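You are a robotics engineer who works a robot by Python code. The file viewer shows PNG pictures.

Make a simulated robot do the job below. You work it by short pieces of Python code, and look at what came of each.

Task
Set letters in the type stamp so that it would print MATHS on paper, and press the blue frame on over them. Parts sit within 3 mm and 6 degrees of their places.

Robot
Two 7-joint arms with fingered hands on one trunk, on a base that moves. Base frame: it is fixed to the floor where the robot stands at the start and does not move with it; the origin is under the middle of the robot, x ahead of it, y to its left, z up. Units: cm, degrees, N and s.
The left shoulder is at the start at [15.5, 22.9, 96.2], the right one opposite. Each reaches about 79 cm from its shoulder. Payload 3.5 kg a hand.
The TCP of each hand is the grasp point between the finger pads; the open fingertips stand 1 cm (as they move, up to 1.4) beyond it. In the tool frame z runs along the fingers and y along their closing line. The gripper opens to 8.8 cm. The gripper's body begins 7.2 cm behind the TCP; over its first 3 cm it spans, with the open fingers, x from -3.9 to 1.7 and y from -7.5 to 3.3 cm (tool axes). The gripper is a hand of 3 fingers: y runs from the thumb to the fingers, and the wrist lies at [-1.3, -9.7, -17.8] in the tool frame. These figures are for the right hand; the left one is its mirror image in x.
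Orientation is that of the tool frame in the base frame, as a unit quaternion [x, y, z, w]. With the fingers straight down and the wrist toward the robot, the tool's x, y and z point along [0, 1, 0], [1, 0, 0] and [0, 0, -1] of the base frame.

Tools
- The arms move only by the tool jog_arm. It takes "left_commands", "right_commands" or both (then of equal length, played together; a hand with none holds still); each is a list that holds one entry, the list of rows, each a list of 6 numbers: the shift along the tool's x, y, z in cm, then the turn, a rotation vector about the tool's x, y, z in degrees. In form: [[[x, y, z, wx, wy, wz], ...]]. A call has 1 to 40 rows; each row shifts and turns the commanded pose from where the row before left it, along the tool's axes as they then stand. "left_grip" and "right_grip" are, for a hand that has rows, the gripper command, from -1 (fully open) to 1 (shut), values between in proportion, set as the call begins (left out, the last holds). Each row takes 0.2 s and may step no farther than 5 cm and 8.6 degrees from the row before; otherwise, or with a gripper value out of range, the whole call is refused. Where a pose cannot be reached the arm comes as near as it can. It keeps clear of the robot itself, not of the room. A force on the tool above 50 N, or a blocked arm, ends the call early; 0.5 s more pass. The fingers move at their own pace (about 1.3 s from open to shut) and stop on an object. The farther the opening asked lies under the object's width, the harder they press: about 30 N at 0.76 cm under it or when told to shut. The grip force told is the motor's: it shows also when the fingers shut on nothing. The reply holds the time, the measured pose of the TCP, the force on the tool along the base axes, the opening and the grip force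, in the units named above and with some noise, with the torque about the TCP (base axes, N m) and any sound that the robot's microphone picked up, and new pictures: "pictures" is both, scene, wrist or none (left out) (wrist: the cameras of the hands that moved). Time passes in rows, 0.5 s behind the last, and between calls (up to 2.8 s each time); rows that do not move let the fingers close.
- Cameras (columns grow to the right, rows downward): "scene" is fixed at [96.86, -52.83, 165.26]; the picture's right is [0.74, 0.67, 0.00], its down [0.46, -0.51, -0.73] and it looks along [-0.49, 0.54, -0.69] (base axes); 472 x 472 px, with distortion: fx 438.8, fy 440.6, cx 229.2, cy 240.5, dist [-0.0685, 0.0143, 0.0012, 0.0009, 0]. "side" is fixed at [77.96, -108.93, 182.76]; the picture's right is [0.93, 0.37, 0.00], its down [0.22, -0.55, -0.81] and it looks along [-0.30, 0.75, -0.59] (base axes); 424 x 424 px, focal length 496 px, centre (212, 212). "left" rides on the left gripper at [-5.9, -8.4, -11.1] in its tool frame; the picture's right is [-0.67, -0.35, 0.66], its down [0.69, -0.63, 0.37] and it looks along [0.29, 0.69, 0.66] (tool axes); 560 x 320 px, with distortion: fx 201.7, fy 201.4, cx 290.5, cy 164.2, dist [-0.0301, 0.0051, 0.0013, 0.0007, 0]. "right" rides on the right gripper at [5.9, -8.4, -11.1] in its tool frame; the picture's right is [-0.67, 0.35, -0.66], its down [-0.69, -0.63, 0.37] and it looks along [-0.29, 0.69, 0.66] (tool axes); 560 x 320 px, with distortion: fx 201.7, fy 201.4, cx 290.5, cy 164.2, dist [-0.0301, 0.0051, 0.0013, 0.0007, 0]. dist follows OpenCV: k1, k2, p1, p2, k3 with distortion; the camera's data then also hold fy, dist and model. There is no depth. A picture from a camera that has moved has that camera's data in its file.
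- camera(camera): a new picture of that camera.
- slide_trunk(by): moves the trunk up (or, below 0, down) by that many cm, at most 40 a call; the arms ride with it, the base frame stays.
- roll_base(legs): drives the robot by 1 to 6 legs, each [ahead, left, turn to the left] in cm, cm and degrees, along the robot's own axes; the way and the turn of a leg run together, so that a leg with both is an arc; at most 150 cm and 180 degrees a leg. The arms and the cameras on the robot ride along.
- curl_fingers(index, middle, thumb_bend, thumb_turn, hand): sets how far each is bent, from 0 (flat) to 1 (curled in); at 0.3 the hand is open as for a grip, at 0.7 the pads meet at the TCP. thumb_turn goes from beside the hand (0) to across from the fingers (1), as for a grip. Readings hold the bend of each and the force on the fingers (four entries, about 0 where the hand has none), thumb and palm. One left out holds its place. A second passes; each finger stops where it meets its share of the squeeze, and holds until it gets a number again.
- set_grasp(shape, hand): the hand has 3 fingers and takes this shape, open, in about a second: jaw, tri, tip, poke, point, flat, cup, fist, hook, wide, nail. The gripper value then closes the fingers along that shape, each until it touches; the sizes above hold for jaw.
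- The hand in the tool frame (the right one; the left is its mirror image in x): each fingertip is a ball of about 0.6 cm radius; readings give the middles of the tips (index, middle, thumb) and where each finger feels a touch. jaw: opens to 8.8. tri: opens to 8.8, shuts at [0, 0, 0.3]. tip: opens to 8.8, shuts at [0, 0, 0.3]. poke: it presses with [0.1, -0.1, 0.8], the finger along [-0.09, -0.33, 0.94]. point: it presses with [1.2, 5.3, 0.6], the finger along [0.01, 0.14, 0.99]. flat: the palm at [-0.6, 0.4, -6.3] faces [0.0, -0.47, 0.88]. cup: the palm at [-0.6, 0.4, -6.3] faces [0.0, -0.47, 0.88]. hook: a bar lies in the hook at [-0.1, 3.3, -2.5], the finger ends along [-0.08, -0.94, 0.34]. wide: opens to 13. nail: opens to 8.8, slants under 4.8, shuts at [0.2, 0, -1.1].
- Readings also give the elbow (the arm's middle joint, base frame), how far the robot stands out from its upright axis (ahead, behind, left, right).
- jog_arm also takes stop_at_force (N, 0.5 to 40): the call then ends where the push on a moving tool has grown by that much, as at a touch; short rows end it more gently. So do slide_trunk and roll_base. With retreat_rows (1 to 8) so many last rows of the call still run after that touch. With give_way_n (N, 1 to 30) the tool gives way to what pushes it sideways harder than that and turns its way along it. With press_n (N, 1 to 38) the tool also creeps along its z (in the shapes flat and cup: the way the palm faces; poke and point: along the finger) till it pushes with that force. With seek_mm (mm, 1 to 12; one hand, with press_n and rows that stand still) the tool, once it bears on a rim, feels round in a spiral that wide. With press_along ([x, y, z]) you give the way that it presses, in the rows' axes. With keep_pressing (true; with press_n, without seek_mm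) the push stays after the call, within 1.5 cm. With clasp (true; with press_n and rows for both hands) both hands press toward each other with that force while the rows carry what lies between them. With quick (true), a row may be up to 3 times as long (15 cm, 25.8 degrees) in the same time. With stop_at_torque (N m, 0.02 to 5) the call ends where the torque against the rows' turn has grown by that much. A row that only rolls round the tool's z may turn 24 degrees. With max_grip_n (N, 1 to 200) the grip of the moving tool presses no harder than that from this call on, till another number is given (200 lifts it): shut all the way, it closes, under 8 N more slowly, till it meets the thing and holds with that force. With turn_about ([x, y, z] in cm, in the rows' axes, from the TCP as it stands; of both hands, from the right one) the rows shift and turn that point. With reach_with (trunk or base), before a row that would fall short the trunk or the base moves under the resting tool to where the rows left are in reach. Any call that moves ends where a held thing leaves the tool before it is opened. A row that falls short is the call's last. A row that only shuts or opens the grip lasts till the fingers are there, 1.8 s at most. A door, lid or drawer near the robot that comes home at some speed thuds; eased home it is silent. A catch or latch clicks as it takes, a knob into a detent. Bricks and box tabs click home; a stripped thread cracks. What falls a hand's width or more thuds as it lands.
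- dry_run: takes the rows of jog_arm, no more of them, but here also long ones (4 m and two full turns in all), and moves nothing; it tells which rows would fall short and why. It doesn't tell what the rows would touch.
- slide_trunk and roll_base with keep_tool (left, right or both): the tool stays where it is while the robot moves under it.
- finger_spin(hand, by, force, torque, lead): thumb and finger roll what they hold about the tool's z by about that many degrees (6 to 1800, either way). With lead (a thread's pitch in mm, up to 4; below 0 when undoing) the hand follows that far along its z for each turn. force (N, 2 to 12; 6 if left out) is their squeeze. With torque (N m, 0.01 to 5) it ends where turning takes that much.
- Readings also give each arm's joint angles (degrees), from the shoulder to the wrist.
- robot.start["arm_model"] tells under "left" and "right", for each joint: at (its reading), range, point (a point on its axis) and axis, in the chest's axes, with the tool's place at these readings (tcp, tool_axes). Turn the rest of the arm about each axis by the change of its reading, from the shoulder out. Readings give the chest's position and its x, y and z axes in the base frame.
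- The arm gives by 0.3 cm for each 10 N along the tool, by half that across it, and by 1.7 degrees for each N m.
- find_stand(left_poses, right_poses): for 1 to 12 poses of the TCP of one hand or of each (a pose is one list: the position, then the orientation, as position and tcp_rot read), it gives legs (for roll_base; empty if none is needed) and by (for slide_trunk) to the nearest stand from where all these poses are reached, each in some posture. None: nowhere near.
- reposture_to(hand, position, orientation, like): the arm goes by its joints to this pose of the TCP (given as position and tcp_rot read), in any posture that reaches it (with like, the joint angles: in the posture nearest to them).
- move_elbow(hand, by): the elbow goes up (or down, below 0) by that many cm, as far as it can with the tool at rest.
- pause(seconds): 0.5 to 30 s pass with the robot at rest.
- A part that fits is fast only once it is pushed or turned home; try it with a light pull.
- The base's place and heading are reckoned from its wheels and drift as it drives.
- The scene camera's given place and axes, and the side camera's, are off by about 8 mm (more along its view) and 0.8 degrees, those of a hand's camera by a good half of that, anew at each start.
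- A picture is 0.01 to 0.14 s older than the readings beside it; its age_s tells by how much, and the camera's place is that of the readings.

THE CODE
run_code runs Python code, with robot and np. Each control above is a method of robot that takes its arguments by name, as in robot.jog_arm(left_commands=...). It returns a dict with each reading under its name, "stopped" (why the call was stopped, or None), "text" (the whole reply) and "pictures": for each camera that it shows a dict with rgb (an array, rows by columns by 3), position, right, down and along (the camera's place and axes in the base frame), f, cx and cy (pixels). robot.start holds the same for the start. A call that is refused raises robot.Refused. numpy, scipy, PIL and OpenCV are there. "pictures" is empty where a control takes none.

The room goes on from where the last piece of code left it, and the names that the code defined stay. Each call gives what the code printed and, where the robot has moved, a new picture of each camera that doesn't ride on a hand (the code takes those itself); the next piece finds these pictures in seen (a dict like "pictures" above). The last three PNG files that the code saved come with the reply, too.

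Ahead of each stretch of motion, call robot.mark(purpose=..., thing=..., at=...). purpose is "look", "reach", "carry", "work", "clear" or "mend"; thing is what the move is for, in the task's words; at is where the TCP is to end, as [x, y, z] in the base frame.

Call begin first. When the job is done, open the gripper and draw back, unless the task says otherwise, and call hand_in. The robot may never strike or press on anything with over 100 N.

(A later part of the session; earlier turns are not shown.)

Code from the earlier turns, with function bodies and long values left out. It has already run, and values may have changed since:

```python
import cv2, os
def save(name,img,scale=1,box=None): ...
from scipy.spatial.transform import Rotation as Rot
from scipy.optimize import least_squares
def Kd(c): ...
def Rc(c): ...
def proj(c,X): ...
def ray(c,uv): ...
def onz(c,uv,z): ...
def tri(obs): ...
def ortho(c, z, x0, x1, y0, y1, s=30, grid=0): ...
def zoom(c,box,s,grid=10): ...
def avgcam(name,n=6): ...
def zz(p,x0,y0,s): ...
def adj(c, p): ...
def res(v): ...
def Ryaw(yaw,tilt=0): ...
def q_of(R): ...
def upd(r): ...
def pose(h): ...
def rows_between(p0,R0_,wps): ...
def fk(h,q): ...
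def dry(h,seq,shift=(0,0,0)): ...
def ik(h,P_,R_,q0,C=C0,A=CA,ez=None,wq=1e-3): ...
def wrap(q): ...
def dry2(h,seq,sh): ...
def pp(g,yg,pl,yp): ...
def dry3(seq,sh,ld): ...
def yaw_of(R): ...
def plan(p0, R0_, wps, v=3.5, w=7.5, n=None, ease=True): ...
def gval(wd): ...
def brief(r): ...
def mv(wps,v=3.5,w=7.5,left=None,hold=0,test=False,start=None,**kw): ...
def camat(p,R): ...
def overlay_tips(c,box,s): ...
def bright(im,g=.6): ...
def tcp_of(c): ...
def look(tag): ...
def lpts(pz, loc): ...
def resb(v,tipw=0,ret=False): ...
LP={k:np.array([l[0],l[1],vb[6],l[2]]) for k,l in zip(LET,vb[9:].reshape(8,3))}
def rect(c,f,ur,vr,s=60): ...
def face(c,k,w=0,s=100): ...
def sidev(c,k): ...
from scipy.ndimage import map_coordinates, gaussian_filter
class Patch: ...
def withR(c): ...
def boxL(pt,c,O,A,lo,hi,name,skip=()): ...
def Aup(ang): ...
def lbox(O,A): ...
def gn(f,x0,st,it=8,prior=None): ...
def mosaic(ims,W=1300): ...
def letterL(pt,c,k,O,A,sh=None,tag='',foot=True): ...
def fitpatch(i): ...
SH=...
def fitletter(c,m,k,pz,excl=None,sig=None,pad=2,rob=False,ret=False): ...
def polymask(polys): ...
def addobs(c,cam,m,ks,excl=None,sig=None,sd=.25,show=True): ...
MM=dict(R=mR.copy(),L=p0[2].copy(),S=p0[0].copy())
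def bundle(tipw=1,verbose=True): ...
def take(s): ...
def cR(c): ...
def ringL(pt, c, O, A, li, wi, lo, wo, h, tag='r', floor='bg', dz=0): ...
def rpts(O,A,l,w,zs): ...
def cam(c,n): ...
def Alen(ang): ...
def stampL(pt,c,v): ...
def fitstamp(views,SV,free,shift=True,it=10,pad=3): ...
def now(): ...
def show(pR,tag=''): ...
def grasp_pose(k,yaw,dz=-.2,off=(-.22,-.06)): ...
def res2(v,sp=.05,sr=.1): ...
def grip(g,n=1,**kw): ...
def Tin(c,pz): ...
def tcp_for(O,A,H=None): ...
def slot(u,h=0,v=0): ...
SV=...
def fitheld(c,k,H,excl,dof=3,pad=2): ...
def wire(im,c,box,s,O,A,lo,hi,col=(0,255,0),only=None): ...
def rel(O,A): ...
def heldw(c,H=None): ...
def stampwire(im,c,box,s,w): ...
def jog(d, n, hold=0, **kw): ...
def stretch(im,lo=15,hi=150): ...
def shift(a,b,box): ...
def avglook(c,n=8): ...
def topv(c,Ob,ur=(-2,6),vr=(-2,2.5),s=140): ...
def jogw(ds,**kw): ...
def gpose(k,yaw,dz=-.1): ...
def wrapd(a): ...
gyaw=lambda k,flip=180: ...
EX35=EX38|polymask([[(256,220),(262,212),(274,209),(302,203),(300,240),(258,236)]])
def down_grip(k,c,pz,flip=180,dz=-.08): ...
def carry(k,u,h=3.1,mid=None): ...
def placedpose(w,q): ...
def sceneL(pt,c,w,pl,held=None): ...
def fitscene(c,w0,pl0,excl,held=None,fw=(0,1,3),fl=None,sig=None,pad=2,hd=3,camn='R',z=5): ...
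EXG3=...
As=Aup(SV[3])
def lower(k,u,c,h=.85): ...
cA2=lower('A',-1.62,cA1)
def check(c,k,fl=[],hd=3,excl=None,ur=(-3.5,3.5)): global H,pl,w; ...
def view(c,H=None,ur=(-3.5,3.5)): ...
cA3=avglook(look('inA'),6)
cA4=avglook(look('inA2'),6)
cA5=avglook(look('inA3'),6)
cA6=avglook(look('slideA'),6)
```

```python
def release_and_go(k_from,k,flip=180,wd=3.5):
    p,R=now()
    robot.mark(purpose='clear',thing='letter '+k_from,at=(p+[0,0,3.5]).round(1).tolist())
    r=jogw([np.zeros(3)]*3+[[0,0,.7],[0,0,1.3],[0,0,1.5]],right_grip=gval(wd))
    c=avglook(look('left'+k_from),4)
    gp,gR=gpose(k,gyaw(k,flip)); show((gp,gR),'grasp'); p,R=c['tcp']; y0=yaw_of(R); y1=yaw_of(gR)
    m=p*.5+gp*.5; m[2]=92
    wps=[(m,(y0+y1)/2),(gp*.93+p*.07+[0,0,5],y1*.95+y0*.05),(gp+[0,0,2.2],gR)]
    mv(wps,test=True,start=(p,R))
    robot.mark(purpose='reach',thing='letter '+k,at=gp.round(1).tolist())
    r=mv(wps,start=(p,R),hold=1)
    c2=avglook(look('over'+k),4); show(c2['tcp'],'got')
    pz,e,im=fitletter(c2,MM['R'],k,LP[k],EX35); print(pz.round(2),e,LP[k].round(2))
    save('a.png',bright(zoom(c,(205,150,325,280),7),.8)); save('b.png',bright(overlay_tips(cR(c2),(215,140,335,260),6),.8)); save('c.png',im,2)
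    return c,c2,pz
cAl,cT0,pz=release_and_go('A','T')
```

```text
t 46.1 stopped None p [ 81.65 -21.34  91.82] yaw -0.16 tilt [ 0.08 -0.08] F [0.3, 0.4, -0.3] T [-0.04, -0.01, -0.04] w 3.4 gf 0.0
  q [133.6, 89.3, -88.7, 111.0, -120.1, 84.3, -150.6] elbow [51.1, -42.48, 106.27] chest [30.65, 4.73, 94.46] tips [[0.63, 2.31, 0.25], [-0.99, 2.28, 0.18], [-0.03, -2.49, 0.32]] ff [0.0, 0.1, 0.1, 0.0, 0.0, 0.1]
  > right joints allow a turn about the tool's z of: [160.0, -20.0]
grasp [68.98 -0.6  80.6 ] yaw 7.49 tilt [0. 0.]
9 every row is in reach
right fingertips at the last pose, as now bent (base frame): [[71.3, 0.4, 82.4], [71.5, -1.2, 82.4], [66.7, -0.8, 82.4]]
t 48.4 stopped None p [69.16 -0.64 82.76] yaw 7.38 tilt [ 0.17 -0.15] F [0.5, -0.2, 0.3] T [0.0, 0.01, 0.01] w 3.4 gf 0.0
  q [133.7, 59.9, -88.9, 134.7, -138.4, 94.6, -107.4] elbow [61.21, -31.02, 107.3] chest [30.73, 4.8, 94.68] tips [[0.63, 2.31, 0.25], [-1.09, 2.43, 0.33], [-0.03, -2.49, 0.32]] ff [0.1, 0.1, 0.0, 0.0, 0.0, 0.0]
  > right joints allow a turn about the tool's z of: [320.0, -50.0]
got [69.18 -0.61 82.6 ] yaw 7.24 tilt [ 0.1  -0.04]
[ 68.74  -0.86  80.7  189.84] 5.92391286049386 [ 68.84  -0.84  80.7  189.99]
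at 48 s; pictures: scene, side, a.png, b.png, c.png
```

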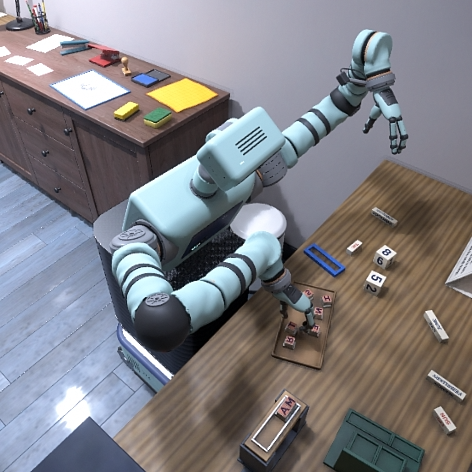

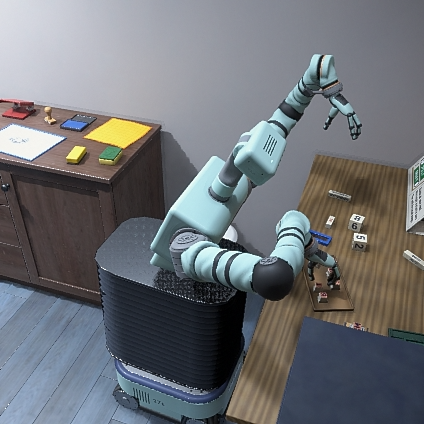

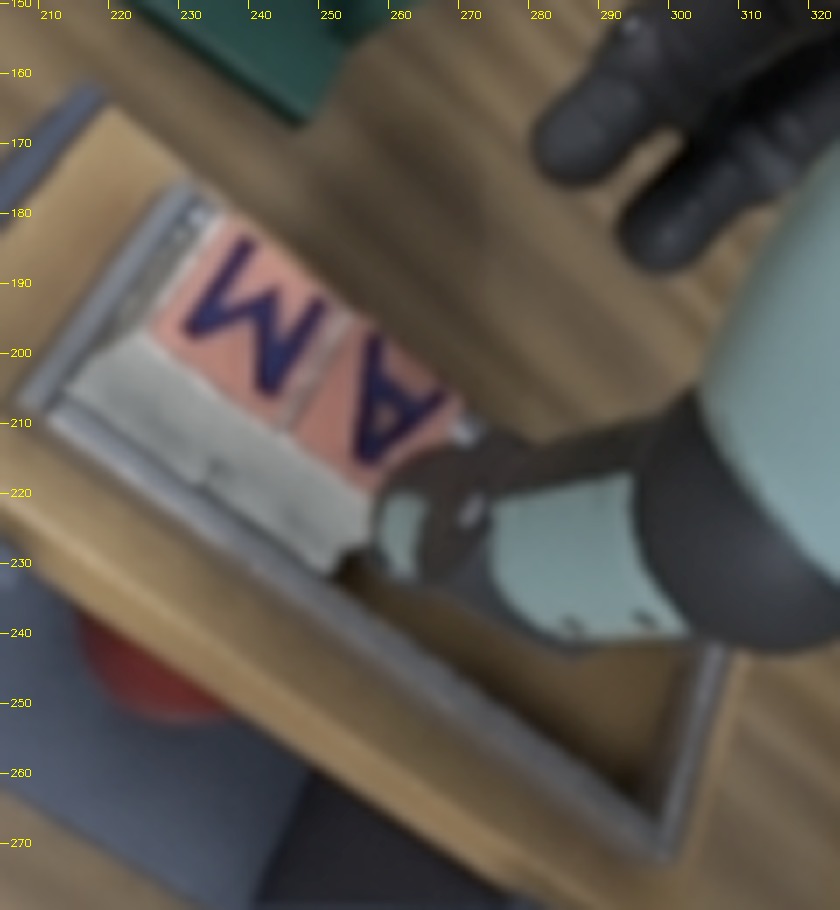

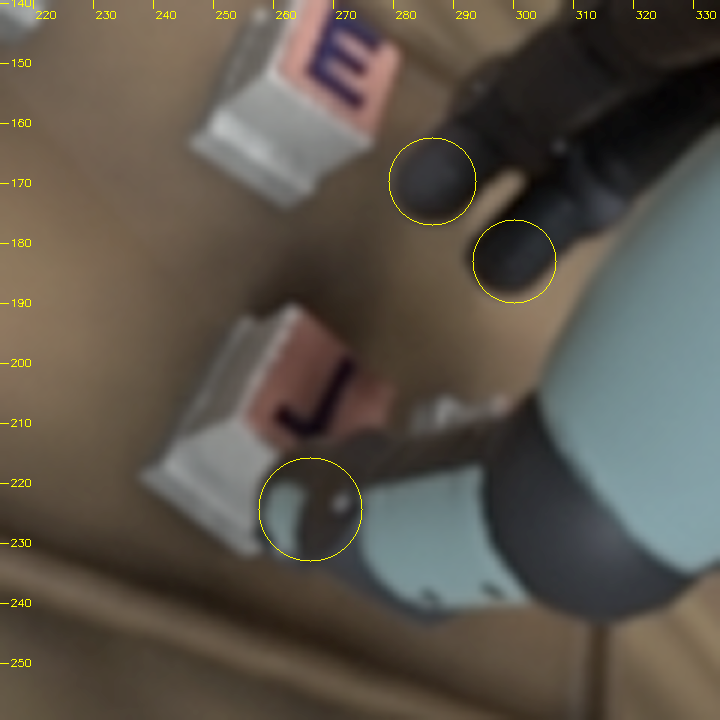

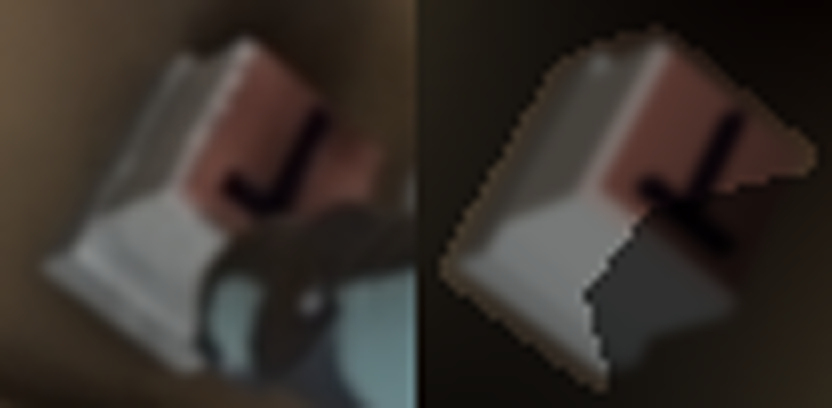

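```python
pz[:2]+=[.04,-.02]
cT,HELD=down_grip('T',cT0,pz,dz=-.18)
```

```text
grasp [68.92 -0.64 80.52] yaw 7.34 tilt [0. 0.]
t 49.7 stopped None p [68.7  -0.68 80.7 ] yaw 7.38 tilt [0.16 0.01] F [-0.5, 0.2, 0.3] T [-0.01, 0.04, 0.02] w 3.4 gf 0.0
  q [131.7, 58.6, -90.7, 136.2, -142.2, 94.6, -104.3] elbow [61.71, -30.73, 106.45] chest [30.75, 4.8, 94.68] tips [[0.63, 2.31, 0.25], [-1.09, 2.43, 0.33], [-0.03, -2.49, 0.32]] ff [0.0, 0.0, 0.0, 0.1, 0.1, 0.0]
  > right joints allow a turn about the tool's z of: [320.0, -60.0]
got [68.82 -0.6  80.6 ] yaw 7.30 tilt [ 0.22 -0.03]
[ 68.83  -0.88  80.7  193.16] in tool [-0.28 -0.03 -0.1 ]
t 51.2 stopped None p [68.72 -0.67 80.66] yaw 7.38 tilt [ 0.01 -0.16] F [0.7, -1.1, 0.0] T [0.0, -0.01, 0.01] w 1.53 gf 9.4
  q [131.7, 58.6, -90.7, 136.2, -142.2, 94.5, -104.3] elbow [61.73, -30.66, 106.59] chest [30.74, 4.81, 94.68] tips [[0.44, 1.26, 0.27], [-0.86, 1.33, 0.33], [0.04, -1.47, 0.23]] ff [5.3, 3.5, 0.0, 0.1, 8.7, 0.0]
  > left_mean force: [0.12, -0.01, -0.12]
  > right_mean force: [0.14, -0.21, 0.18]
  > right_touch: [[0.47, 0.87, 0.34], [-0.9, 0.89, 0.36], [-0.03, -0.99, 0.2]]
  > right joints allow a turn about the tool's z of: [320.0, -60.0]
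got [68.84 -0.58 80.55] yaw 7.29 tilt [ 0.2  -0.05]
[ 68.74  -0.82  80.7  187.5 ] 5.4 in tool [-0.23 -0.14 -0.16] rel yaw 0.2
at 51 s; pictures: scene, side, a.png, b.png
```

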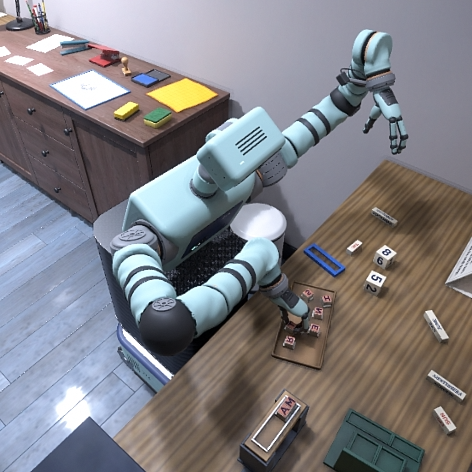

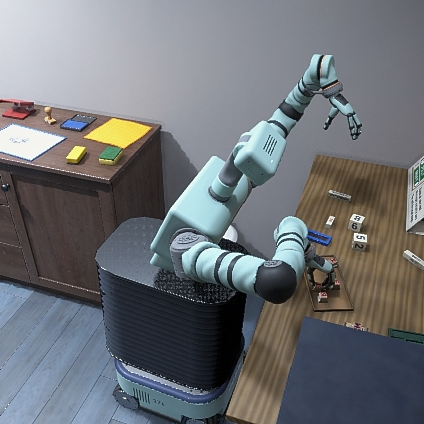

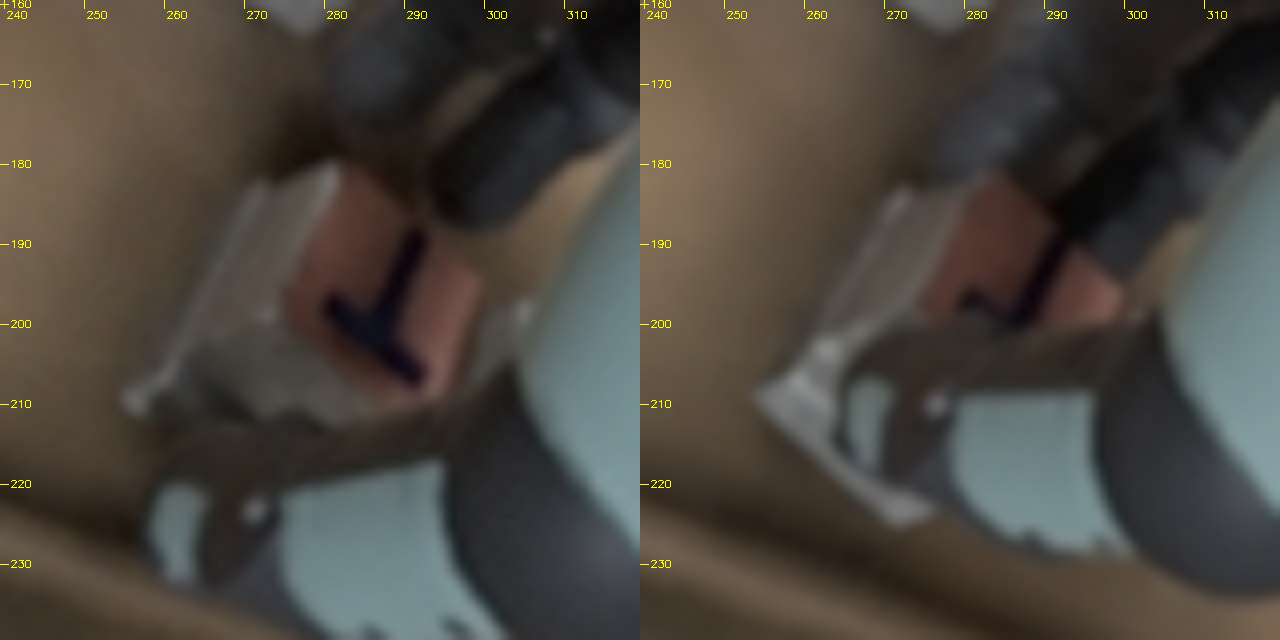

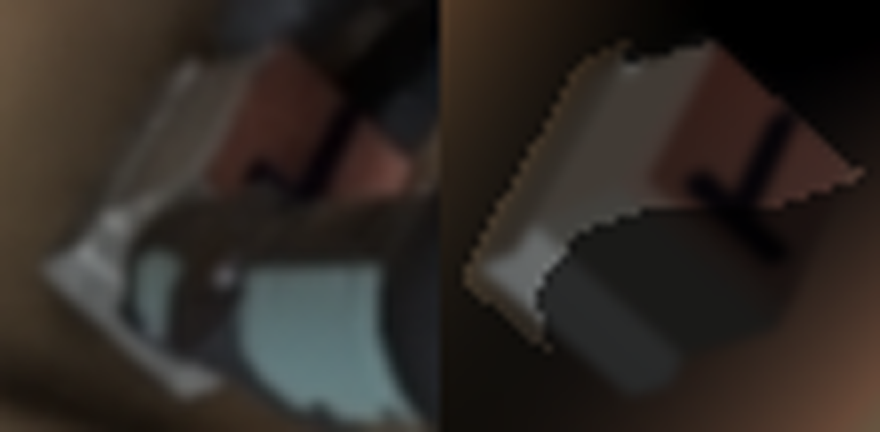

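```python
SV[:4]=[81.28,-23.6,87.02,2.8]; PL={'M':np.array([-4.05,-.02,-.5]),'A':np.array([-2.05,0,0.])}
HELD=(HELD[0],Rot.from_euler('z',-1,degrees=True).as_matrix()@HELD[1])
cT1=carry('T',.35,h=2.9)
w,pl,H,im=fitscene(cT1,SV,PL,EXG3,held=('T',HELD),fw=(0,1,3))
def planeview(c,O,ur=(-3.5,3.5),vr=(-2.2,3.2),s=130,lo=10,hi=170): return stretch(rect(cR(c),lambda U,V:np.array(O)+np.c_[U,V,0*U]@As.T,ur,vr,s),lo,hi)
O,A=heldw(cT1); 
save('a.png',planeview(cT1,O-A[:,2]*SH[2],(-2,2),(-2,2),200)); save('b.png',planeview(cT1,SV[:3],(-6,6),(-2.5,3),105)); save('c.png',im)
```

```text
hover [ 81.43 -23.72  91.11] yaw 1.59 tilt [ 0.19 -0.06]
11 every row is in reach
right fingertips at the last pose, as now bent (base frame): [[82.8, -23.2, 90.8], [82.8, -24.6, 90.8], [80.1, -23.7, 90.9]]
t 54.4 stopped None p [ 81.29 -23.72  91.04] yaw 1.78 tilt [-0.25  0.24] F [0.2, -0.2, 0.0] T [0.01, -0.02, 0.0] w 1.51 gf 10.6
  q [130.0, 93.1, -86.7, 110.5, -117.3, 81.5, -156.0] elbow [49.48, -43.71, 105.72] chest [30.63, 4.65, 94.51] tips [[0.51, 1.32, 0.28], [-0.86, 1.33, 0.33], [0.04, -1.47, 0.23]] ff [5.7, 3.7, 0.1, 0.0, 9.4, 0.0]
  > right_touch: [[0.47, 0.87, 0.28], [-0.9, 0.87, 0.3], [0.0, -0.96, 0.17]]
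  > right joints allow a turn about the tool's z of: [170.0, -10.0]
got [ 81.34 -23.8   90.98] yaw 1.89 tilt [-0.25  0.26]
stamp [ 81.32 -23.58   2.82] {'M': [-4.04, -0.06, 0.1], 'A': [-2.05, 0.0, 0.4]} held [-0.03 -0.07  3.98] e 6.4
at 54 s; pictures: scene, side, a.png, b.png, c.png
```

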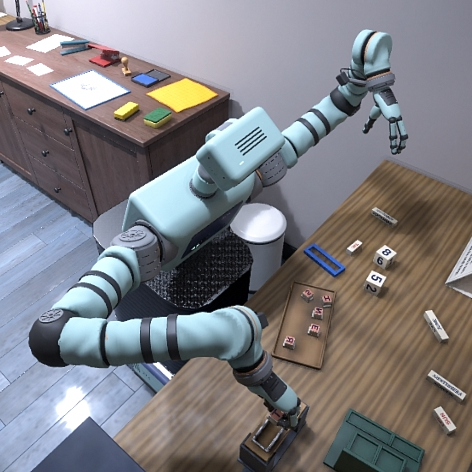

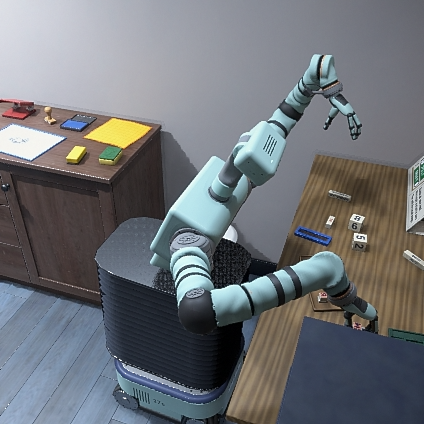

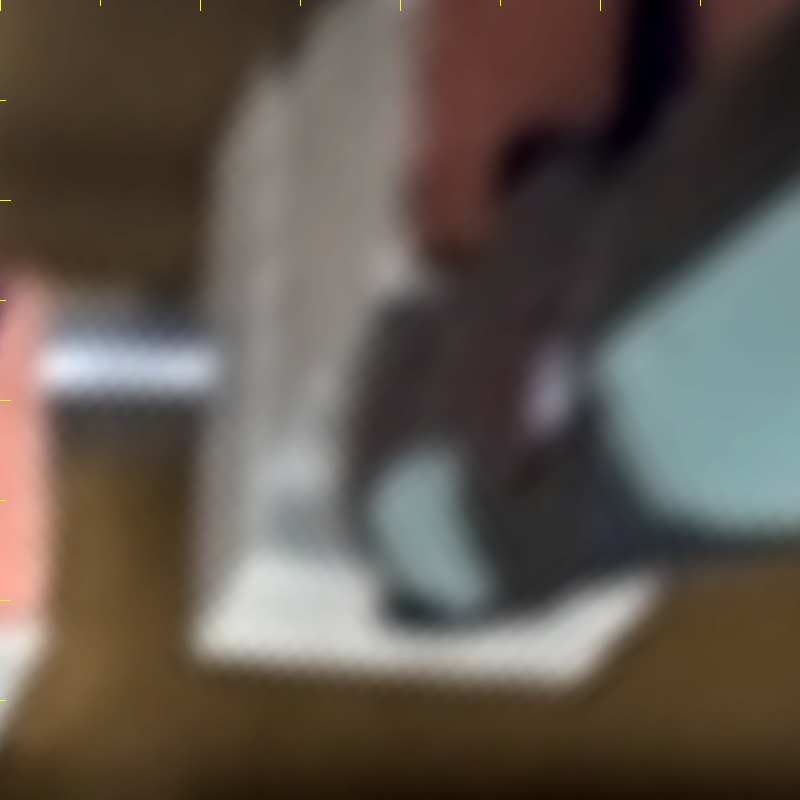

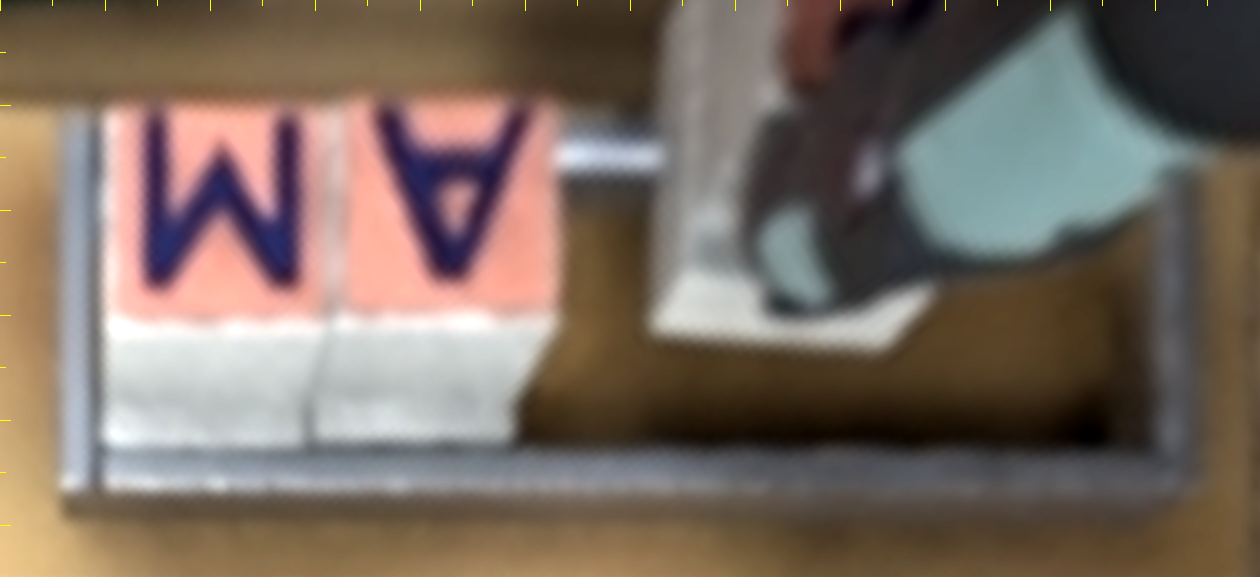

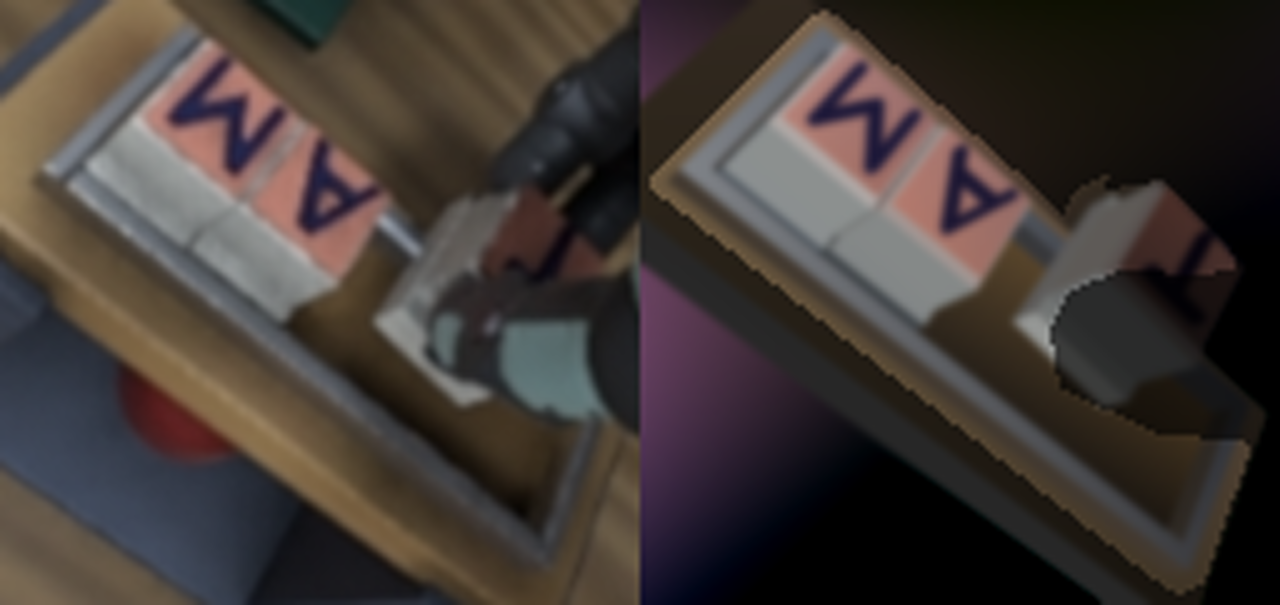

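```python
def fixheld(c,du,dv,dyaw):
    p,R=c['tcp']; O,A=heldw(c); O=O+As[:,0]*du+As[:,1]*dv; A=Rot.from_euler('z',dyaw,degrees=True).as_matrix()@A
    return R.T@(O-p),R.T@A
O,A=heldw(cT1); print('model yaw vs pocket',rel(O,A))
HELD=fixheld(cT1,-.05,-.115,-4.2-np.degrees(np.arctan2(-(As.T@A)[0,1],(As.T@A)[1,1]))+180 if False else -4.3)
print(rel(*heldw(cT1)))
SV[:3]+=As[:,1]*.02; SV[4]=5.02; SV[5]=1.35; SV[6]=.38
cT2=lower('T',.3,cT1,h=.75)
def prof(c,O,fixed,rng,axis,n=7):
    # brightness profile along axis (0:u,1:v), averaged over the other coordinate's range
    t=np.arange(rng[0],rng[1],.01); o=np.linspace(fixed[0],fixed[1],n); T,Oo=np.meshgrid(t,o)
    uv=np.c_[T.ravel(),Oo.ravel()] if axis==0 else np.c_[Oo.ravel(),T.ravel()]
    px=proj(cR(c),np.array(O)+np.c_[uv,0*uv[:,0]]@As.T)
    return t,np.stack([map_coordinates(c['rgb'][...,k].astype(float),[px[:,1],px[:,0]],order=3).reshape(T.shape).mean(0) for k in range(3)],1)
def edge(c,O,fixed,rng,axis,sign,ch=2):
    t,p_=prof(c,O,fixed,rng,axis); g=np.gradient(p_[:,ch])*sign; i=g.argmax(); m=(g>.5*g[i])&(np.abs(t-t[i])<.15); return float((t[m]*g[m]).sum()/g[m].sum())
def gaps(c,nbr=True,ur=(-3.5,3.5)):
    O,A=heldw(c); foot=O-A[:,2]*SH[2]; Or=np.array([foot[0],foot[1],SV[2]]); hz=foot[2]-SV[2]
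    f1=edge(c,foot,(-.85,-.55),(-1.5,-1.05),1,1); f2=edge(c,foot,(.55,.85),(-1.5,-1.05),1,1); fl=edge(c,foot,(-1.2,-1.0),(-1.3,-.7),0,1)
    r1=edge(c,Or,(1.2,1.8),(-1.62,-1.05),1,-1); 
    print('height %.2f (reading %.2f) foot edge %.2f %.2f yaw %.1f left %.2f | rim %.2f'%(hz,hz+c['read'][0][2]-c['tcp'][0][2],f1,f2,np.degrees((f2-f1)/1.4),fl,r1),end=' ')
    if nbr: print('neighbour %.2f'%edge(c,Or,(-1.15,-1.0),(-1.9,-1.05),0,-1),end='')
    print(); return planeview(c,Or,ur)
save('a.png',gaps(cT2))
```

```text
model yaw vs pocket (array([ 0.43, -0.09,  2.77]), 0.3)
(array([ 0.38, -0.2 ,  2.77]), -4.0)
aim [ 81.55 -23.69  88.96] yaw 5.89 tilt [ 0.18 -0.08]
t 55.8 stopped None p [ 81.67 -23.63  88.9 ] yaw 5.84 tilt [ 0.5 -0.3] F [-0.4, 0.2, 1.0] T [-0.01, -0.01, -0.03] w 1.51 gf 10.2
  q [126.7, 93.6, -86.8, 111.7, -116.7, 75.8, -156.9] elbow [49.36, -44.33, 104.73] chest [30.59, 4.66, 94.51] tips [[0.51, 1.32, 0.28], [-0.86, 1.33, 0.33], [0.04, -1.47, 0.23]] ff [5.8, 3.8, 0.0, 0.0, 9.8, 0.1]
  > right_touch: [[0.46, 0.95, 0.31], [-0.9, 0.93, 0.23], [-0.04, -1.03, 0.24]]
  > right joints allow a turn about the tool's z of: [330.0, -10.0]
got [ 81.74 -23.61  89.03] yaw 5.82 tilt [ 0.47 -0.38]
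height 0.22 (reading 0.09) foot edge -1.25 -1.24 yaw 0.6 left -0.82 | rim -1.34 neighbour -1.29
at 56 s; pictures: scene, side, a.png
```

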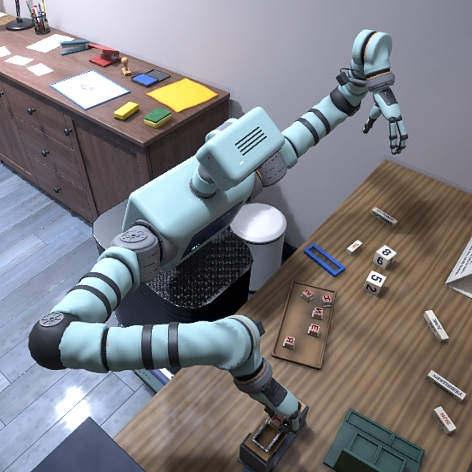

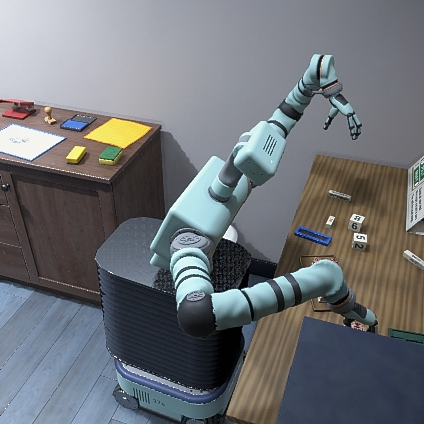

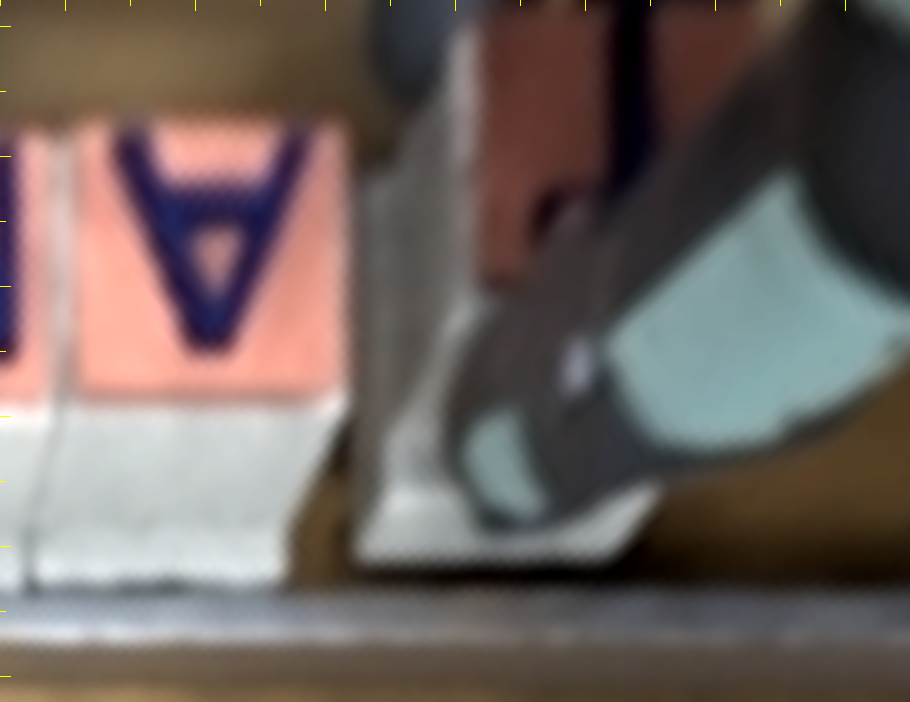

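```python
r=jogw([-As[:,1]*.03+[0,0,-.1]]+[[0,0,-.17]]*7,stop_at_force=4)
cT3=avglook(look('inT'),6); show(cT3['tcp'],'got'); save('a.png',gaps(cT3))
```

```text
t 57.2 stopped stopped in row 5 (right hand): the force on the tool changed by as much as was asked; the commanded pose now lies on the row's line, as far along as the tool got p [ 81.55 -23.6   88.93] yaw 5.68 tilt [ 0.09 -0.24] F [-0.6, 0.1, -0.2] T [0.0, 0.0, -0.01] w 1.52 gf 9.8
  q [126.4, 93.5, -86.7, 111.9, -116.8, 75.7, -156.4] elbow [49.68, -43.8, 104.61] chest [30.6, 4.65, 94.51] tips [[0.34, 1.22, 0.25], [-0.91, 1.23, 0.34], [0.03, -1.51, 0.23]] ff [5.7, 3.1, 0.0, 0.0, 10.0, 0.0]
  > right_touch: [[0.46, 0.85, 0.22], [-0.9, 0.84, 0.36], [0.01, -1.12, 0.11]]
  > right joints allow a turn about the tool's z of: [330.0, -10.0]
  > stopped in row 5 (right hand): the force on the tool changed by as much as was asked; the commanded pose now lies on the row's line, as far along as the tool got
got [ 81.63 -23.45  88.74] yaw 5.72 tilt [ 0.25 -0.32]
height -0.07 (reading 0.12) foot edge -1.26 -1.24 yaw 0.4 left -0.82 | rim -1.33 neighbour -1.23
at 57 s; pictures: scene, side, a.png
```

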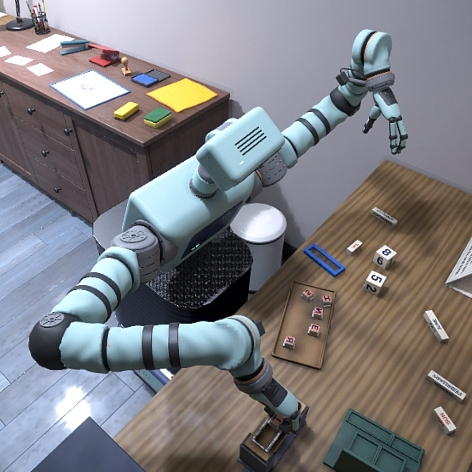

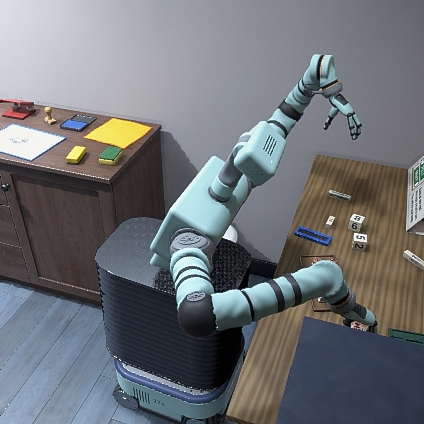

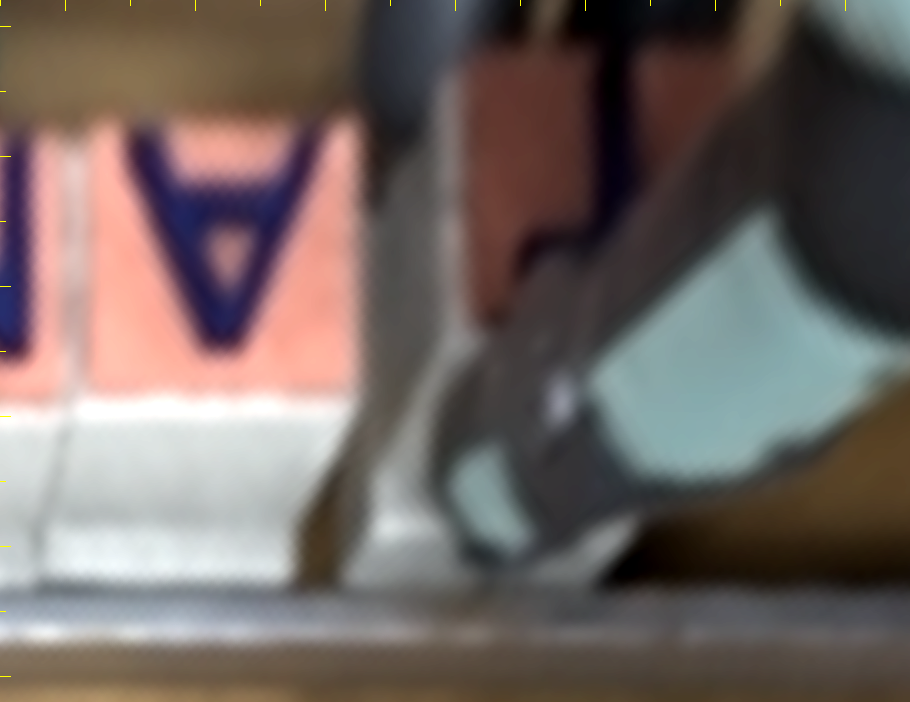

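```python
HAND=polymask([[(245,212),(258,182),(272,172),(283,153),(304,138),(345,105),(560,60),(560,320),(450,320),(385,215),(330,245),(283,250),(256,236)]])
def depthpts(c,uv):
    # rough 3D points for tracked pixels: stamp top, letter tops, table
    ca=cR(c); out=[]
    for q in uv:
        X=onz(ca,q,88.45)[0]; d=As.T@(X-SV[:3])
        if -5.1<d[0]<max(v[0] for v in PL.values())+1.05 and abs(d[1])<1.0: out.append(X); continue
        X=onz(ca,q,86.7)[0]; d=As.T@(X-SV[:3])
        if abs(d[0])<7 and abs(d[1])<2.8: out.append(X); continue
        X=onz(ca,q,78.7)[0]
        out.append(X if ray(ca,q)[0][2]<-.2 else ca['position']+ray(ca,q)[0]*60)
    return np.array(out)
def track(c0,c1,verbose=False):
    g0=cv2.cvtColor(c0['rgb'],cv2.COLOR_RGB2GRAY); g1=cv2.cvtColor(c1['rgb'],cv2.COLOR_RGB2GRAY)
    m=(cv2.dilate(HAND.astype(np.uint8),np.ones((11,11),np.uint8))==0).astype(np.uint8)
    p=cv2.goodFeaturesToTrack(g0,200,.01,5,mask=m,blockSize=5); X=depthpts(c0,p[:,0])
    p1=proj(cR(c1),X).astype(np.float32)[:,None]
    q,st,er=cv2.calcOpticalFlowPyrLK(g0,g1,p,p1.copy(),winSize=(11,11),maxLevel=1,flags=cv2.OPTFLOW_USE_INITIAL_FLOW)
    ok=st[:,0]>0; X=X[ok]; q=q[ok,0]; c=cR(c1); tp=c1['tcp'][0]
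    def cam_(v):
        Rr=Rot.from_rotvec(np.radians(v[3:])).as_matrix(); d=dict(c); d['position']=tp+v[:3]+Rr@(c['position']-tp)
        for a in('right','down','along'): d[a]=Rr@c[a]
        return d
    s=least_squares(lambda v:np.r_[((proj(cam_(v),X)-q)/.15).ravel(),v/.3],np.zeros(6),loss='cauchy')
    return s.x,np.median(np.abs(s.fun))*.15,len(X)
def uvz(d): return (As.T@d).round(2)
PL0=dict(PL)
for seq,pl in(([cA2,cA3,cA4,cA5,cA6],{'M':PL0['M']}),([cT2,cT3],PL0)):
    PL=pl
    for a,b in zip(seq[:-1],seq[1:]):
        v,e,n=track(a,b); print(a['tag'],b['tag'],'camera',uvz(b['tcp'][0]-a['tcp'][0]),'reading',uvz(b['read'][0]-a['read'][0]),'pictures',uvz(b['tcp'][0]+v[:3]-a['tcp'][0]),v[3:].round(2),round(e,2),n)
PL=PL0
save('a.png',np.hstack([stretch(zoom(c,(235,172,305,238),9),10,200) for c in (cT2,cT3)]))
```

```text
nearA inA camera [-0.26 -0.   -0.38] reading [-0.12 -0.17 -0.27] pictures [ 0.07 -0.07 -0.46] [-0.12 -0.14 -0.11] 0.27 114
inA inA2 camera [ 0.13  0.04 -0.19] reading [ 0.15  0.27 -0.23] pictures [-0.01  0.1  -0.28] [ 0.19 -0.12  0.07] 0.11 119
inA2 inA3 camera [-0.14 -0.09 -0.52] reading [-0.1  -0.11 -0.4 ] pictures [-0.01 -0.05 -0.29] [-0.07  0.3  -0.06] 0.19 115
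inA3 slideA camera [-0.43 -0.05  0.01] reading [-0.5  -0.1   0.01] pictures [-0.52 -0.04  0.01] [0.11 0.14 0.05] 0.25 118
nearT inT camera [-0.16 -0.1  -0.29] reading [-0.04 -0.12  0.03] pictures [-0.1  -0.04 -0.21] [ 0.05 -0.06  0.01] 0.13 126
at 57 s; pictures: a.png
```

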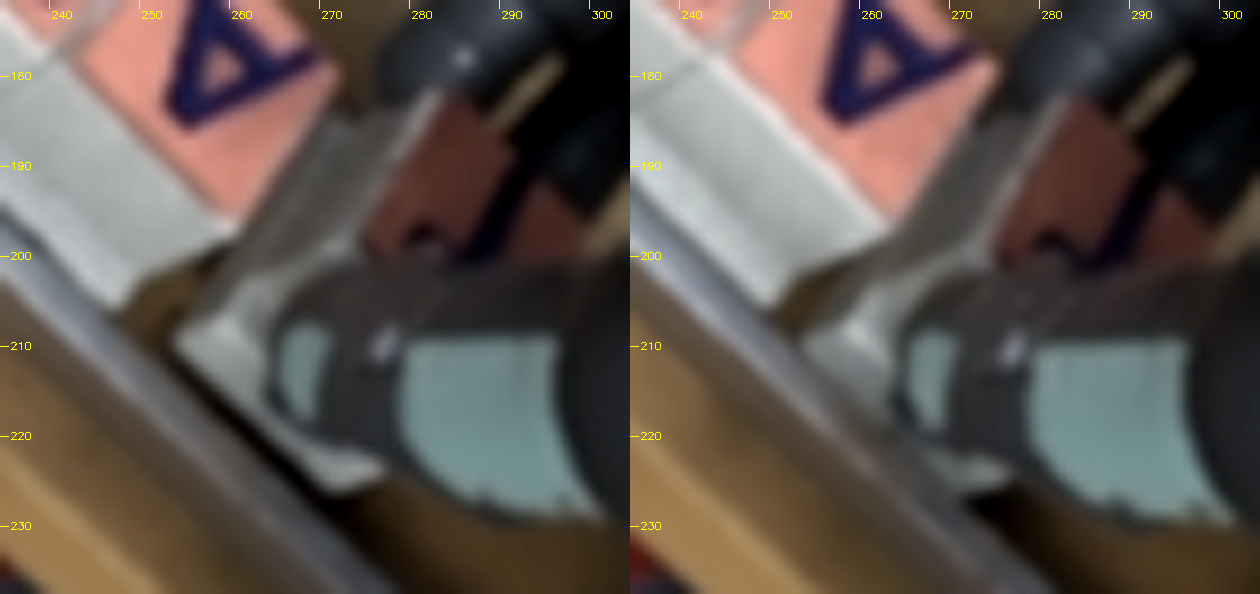

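```python
robot.mark(purpose='work',thing='letter T',at=[81.6,-23.5,88.2])
r=upd(robot.jog_arm(right_commands=[[[0.]*6]*3],press_n=4,seek_mm=2,max_grip_n=16)); brief(r)
cT4=avglook(look('inT2'),6); show(cT4['tcp'],'got'); save('a.png',gaps(cT4))
v,e,n=track(cT3,cT4); print('pictures',uvz(cT4['tcp'][0]+v[:3]-cT3['tcp'][0]),v[3:].round(2))
```

```text
t 75.0 stopped None p [ 81.71 -23.59  88.13] yaw 5.68 tilt [ 0.26 -0.39] F [-1.0, 1.0, 1.9] T [0.02, 0.0, -0.01] w 1.33 gf 16.1
  q [124.0, 93.6, -84.9, 112.3, -117.5, 75.3, -156.1] elbow [49.71, -43.9, 104.34] chest [30.59, 4.68, 94.44] tips [[0.34, 1.22, 0.25], [-0.91, 1.23, 0.34], [0.01, -1.37, 0.21]] ff [9.6, 4.6, 0.1, 0.0, 15.8, 0.0]
  > left_mean force: [0.03, -0.04, -0.05]
  > right_mean force: [-1.3, 0.02, 2.38]
  > right_touch: [[0.38, 0.88, 0.27], [-0.84, 0.78, 0.33], [0.01, -1.12, 0.25]]
  > right joints allow a turn about the tool's z of: [330.0, -10.0]
  > the right tool went since the first touch: [0.0, -0.07, -0.06]
got [ 81.47 -23.64  88.17] yaw 5.75 tilt [ 0.3 -0.2]
code55:17: RuntimeWarning: invalid value encountered in scalar divide
  t,p_=prof(c,O,fixed,rng,axis); g=np.gradient(p_[:,ch])*sign; i=g.argmax(); m=(g>.5*g[i])&(np.abs(t-t[i])<.15); return float((t[m]*g[m]).sum()/g[m].sum())
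height -0.64 (reading -0.68) foot edge -1.35 -1.36 yaw -0.3 left nan | rim -1.30 neighbour -1.26
pictures [ 0.04 -0.02 -0.58] [-0.28  0.07 -0.08]
at 75 s; pictures: scene, side, a.png
```

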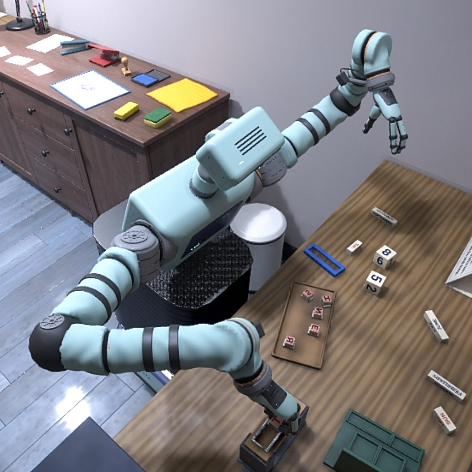

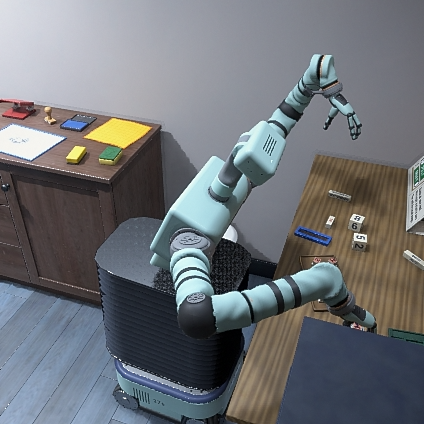

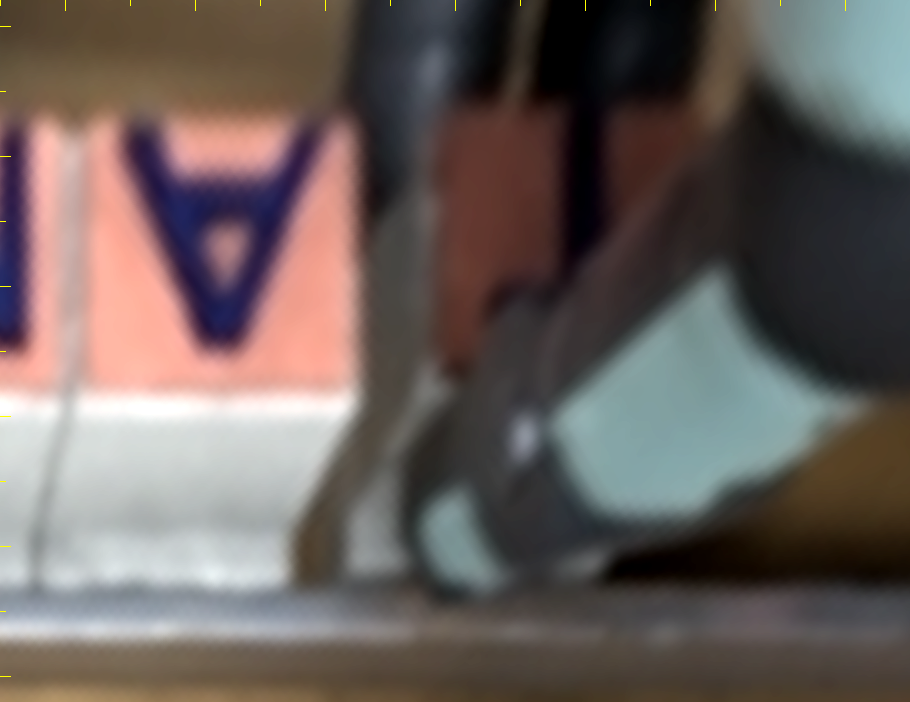

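```python
robot.mark(purpose='carry',thing='letter T',at=[81.5,-23.2,88.2])
r=jogw([-As[:,0]*.1-As[:,1]*.07+[0,0,.1]]+[-As[:,0]*.1]*6,stop_at_force=3.5)
cT5=avglook(look('slideT'),6); show(cT5['tcp'],'got'); save('a.png',view(cT5,ur=(-5.6,2.5)))
```

```text
t 76.7 stopped None p [ 81.6  -23.14  88.42] yaw 5.68 tilt [ 0.26 -0.39] F [0.1, -3.2, 0.6] T [-0.03, -0.04, -0.03] w 1.32 gf 15.0
  q [124.3, 93.1, -84.6, 112.8, -118.1, 76.2, -155.2] elbow [49.64, -44.18, 104.37] chest [30.66, 4.62, 94.49] tips [[0.34, 1.22, 0.25], [-0.91, 1.23, 0.34], [-0.04, -1.4, 0.26]] ff [10.0, 5.2, 0.1, 0.0, 14.7, 0.0]
  > right_touch: [[0.39, 0.87, 0.28], [-0.89, 0.8, 0.31], [-0.1, -0.98, 0.24]]
  > right joints allow a turn about the tool's z of: [330.0, -10.0]
got [ 81.53 -23.24  88.35] yaw 5.64 tilt [ 0.33 -0.28]
foot over rim -0.46 u,v [-0.15  0.01]
at 77 s; pictures: scene, side, a.png
```

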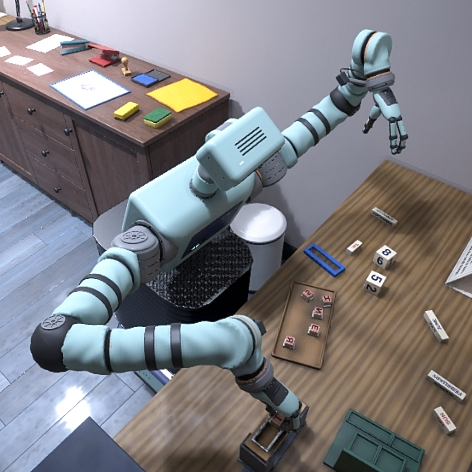

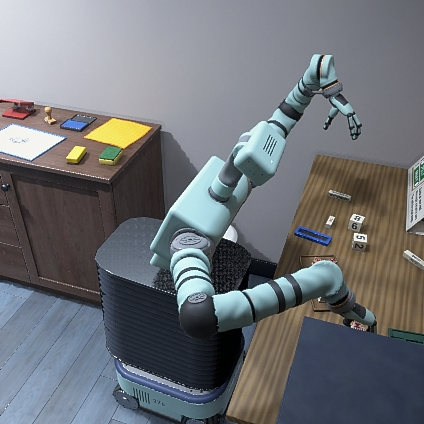

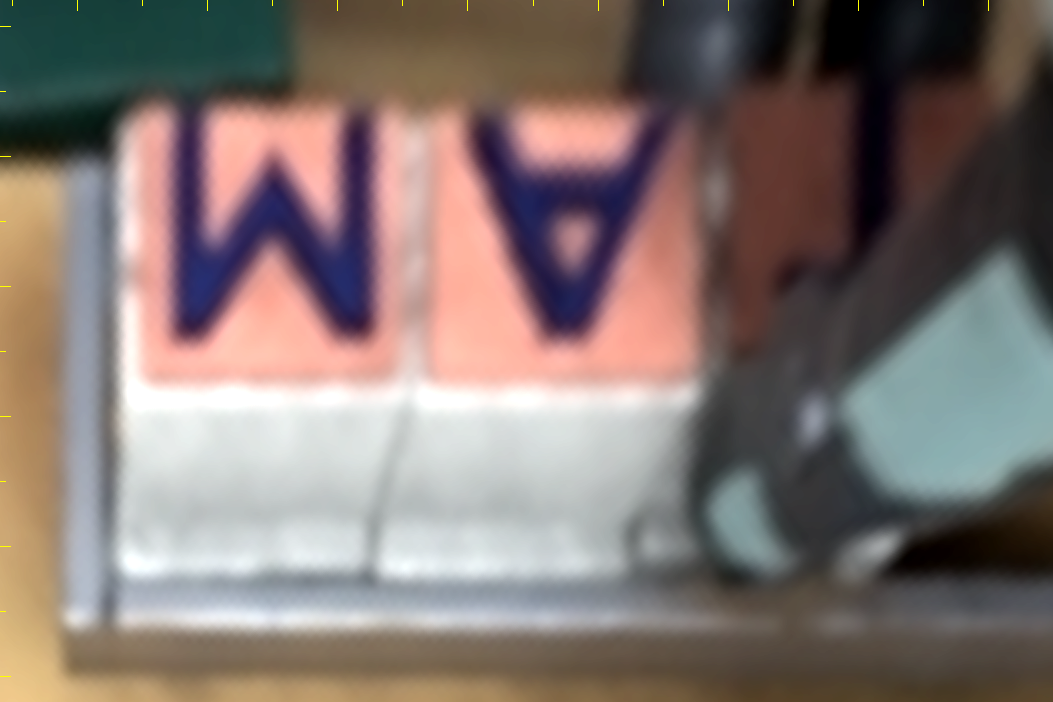

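```python
r=jogw([As[:,0]*.03+[0,0,-.15]])
cTl,cH0,pz=release_and_go('T','H')
```

```text
t 77.1 stopped None p [ 81.6  -23.03  88.21] yaw 5.68 tilt [ 0.26 -0.39] F [-0.1, -1.8, 1.7] T [0.01, 0.01, -0.02] w 1.32 gf 15.8
  q [124.1, 93.0, -84.6, 112.8, -118.2, 75.9, -155.0] elbow [49.64, -44.18, 104.37] chest [30.64, 4.63, 94.49] tips [[0.34, 1.22, 0.25], [-0.91, 1.23, 0.34], [-0.04, -1.4, 0.26]] ff [9.9, 5.0, 0.0, 0.0, 15.3, 0.0]
  > right_touch: [[0.39, 0.93, 0.32], [-0.91, 0.8, 0.3], [-0.1, -1.03, 0.27]]
  > right joints allow a turn about the tool's z of: [330.0, -10.0]
t 79.7 stopped None p [ 81.58 -23.06  91.74] yaw 5.75 tilt [ 0.09 -0.24] F [0.1, -0.2, 0.0] T [0.02, -0.01, 0.02] w 3.37 gf 0.0
  q [127.6, 92.5, -82.8, 109.8, -116.2, 81.3, -160.0] elbow [49.88, -43.69, 105.19] chest [30.67, 4.58, 94.49] tips [[0.52, 2.35, 0.25], [-1.03, 2.27, 0.42], [0.01, -2.39, 0.14]] ff [0.0, 0.0, 0.1, 0.0, 0.0, 0.1]
  > right joints allow a turn about the tool's z of: [170.0, -10.0]
grasp [70.93 11.25 80.6 ] yaw -42.36 tilt [0. 0.]
13 every row is in reach
right fingertips at the last pose, as now bent (base frame): [[72.9, 10.0, 82.5], [71.9, 8.9, 82.4], [69.1, 12.8, 82.6]]
t 83.4 stopped None p [70.86 11.12 82.95] yaw -42.35 tilt [0. 0.] F [0.1, 0.0, -0.4] T [0.03, 0.0, 0.0] w 3.37 gf 0.0
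  q [139.7, 22.3, -89.6, 95.1, -136.8, 129.9, -86.7] elbow [63.51, -11.62, 107.42] chest [30.53, 4.82, 94.49] tips [[0.52, 2.35, 0.25], [-1.03, 2.27, 0.42], [0.01, -2.39, 0.14]] ff [0.1, 0.0, 0.1, 0.1, 0.0, 0.0]
  > right joints allow a turn about the tool's z of: [50.0, -110.0]
got [70.96 11.25 82.84] yaw -42.27 tilt [0.05 0.08]
[ 70.8   11.24  80.7  142.  ] 6.434821576238974 [ 70.65  11.2   80.7  140.14]
at 83 s; pictures: scene, side, a.png, b.png, c.png
```

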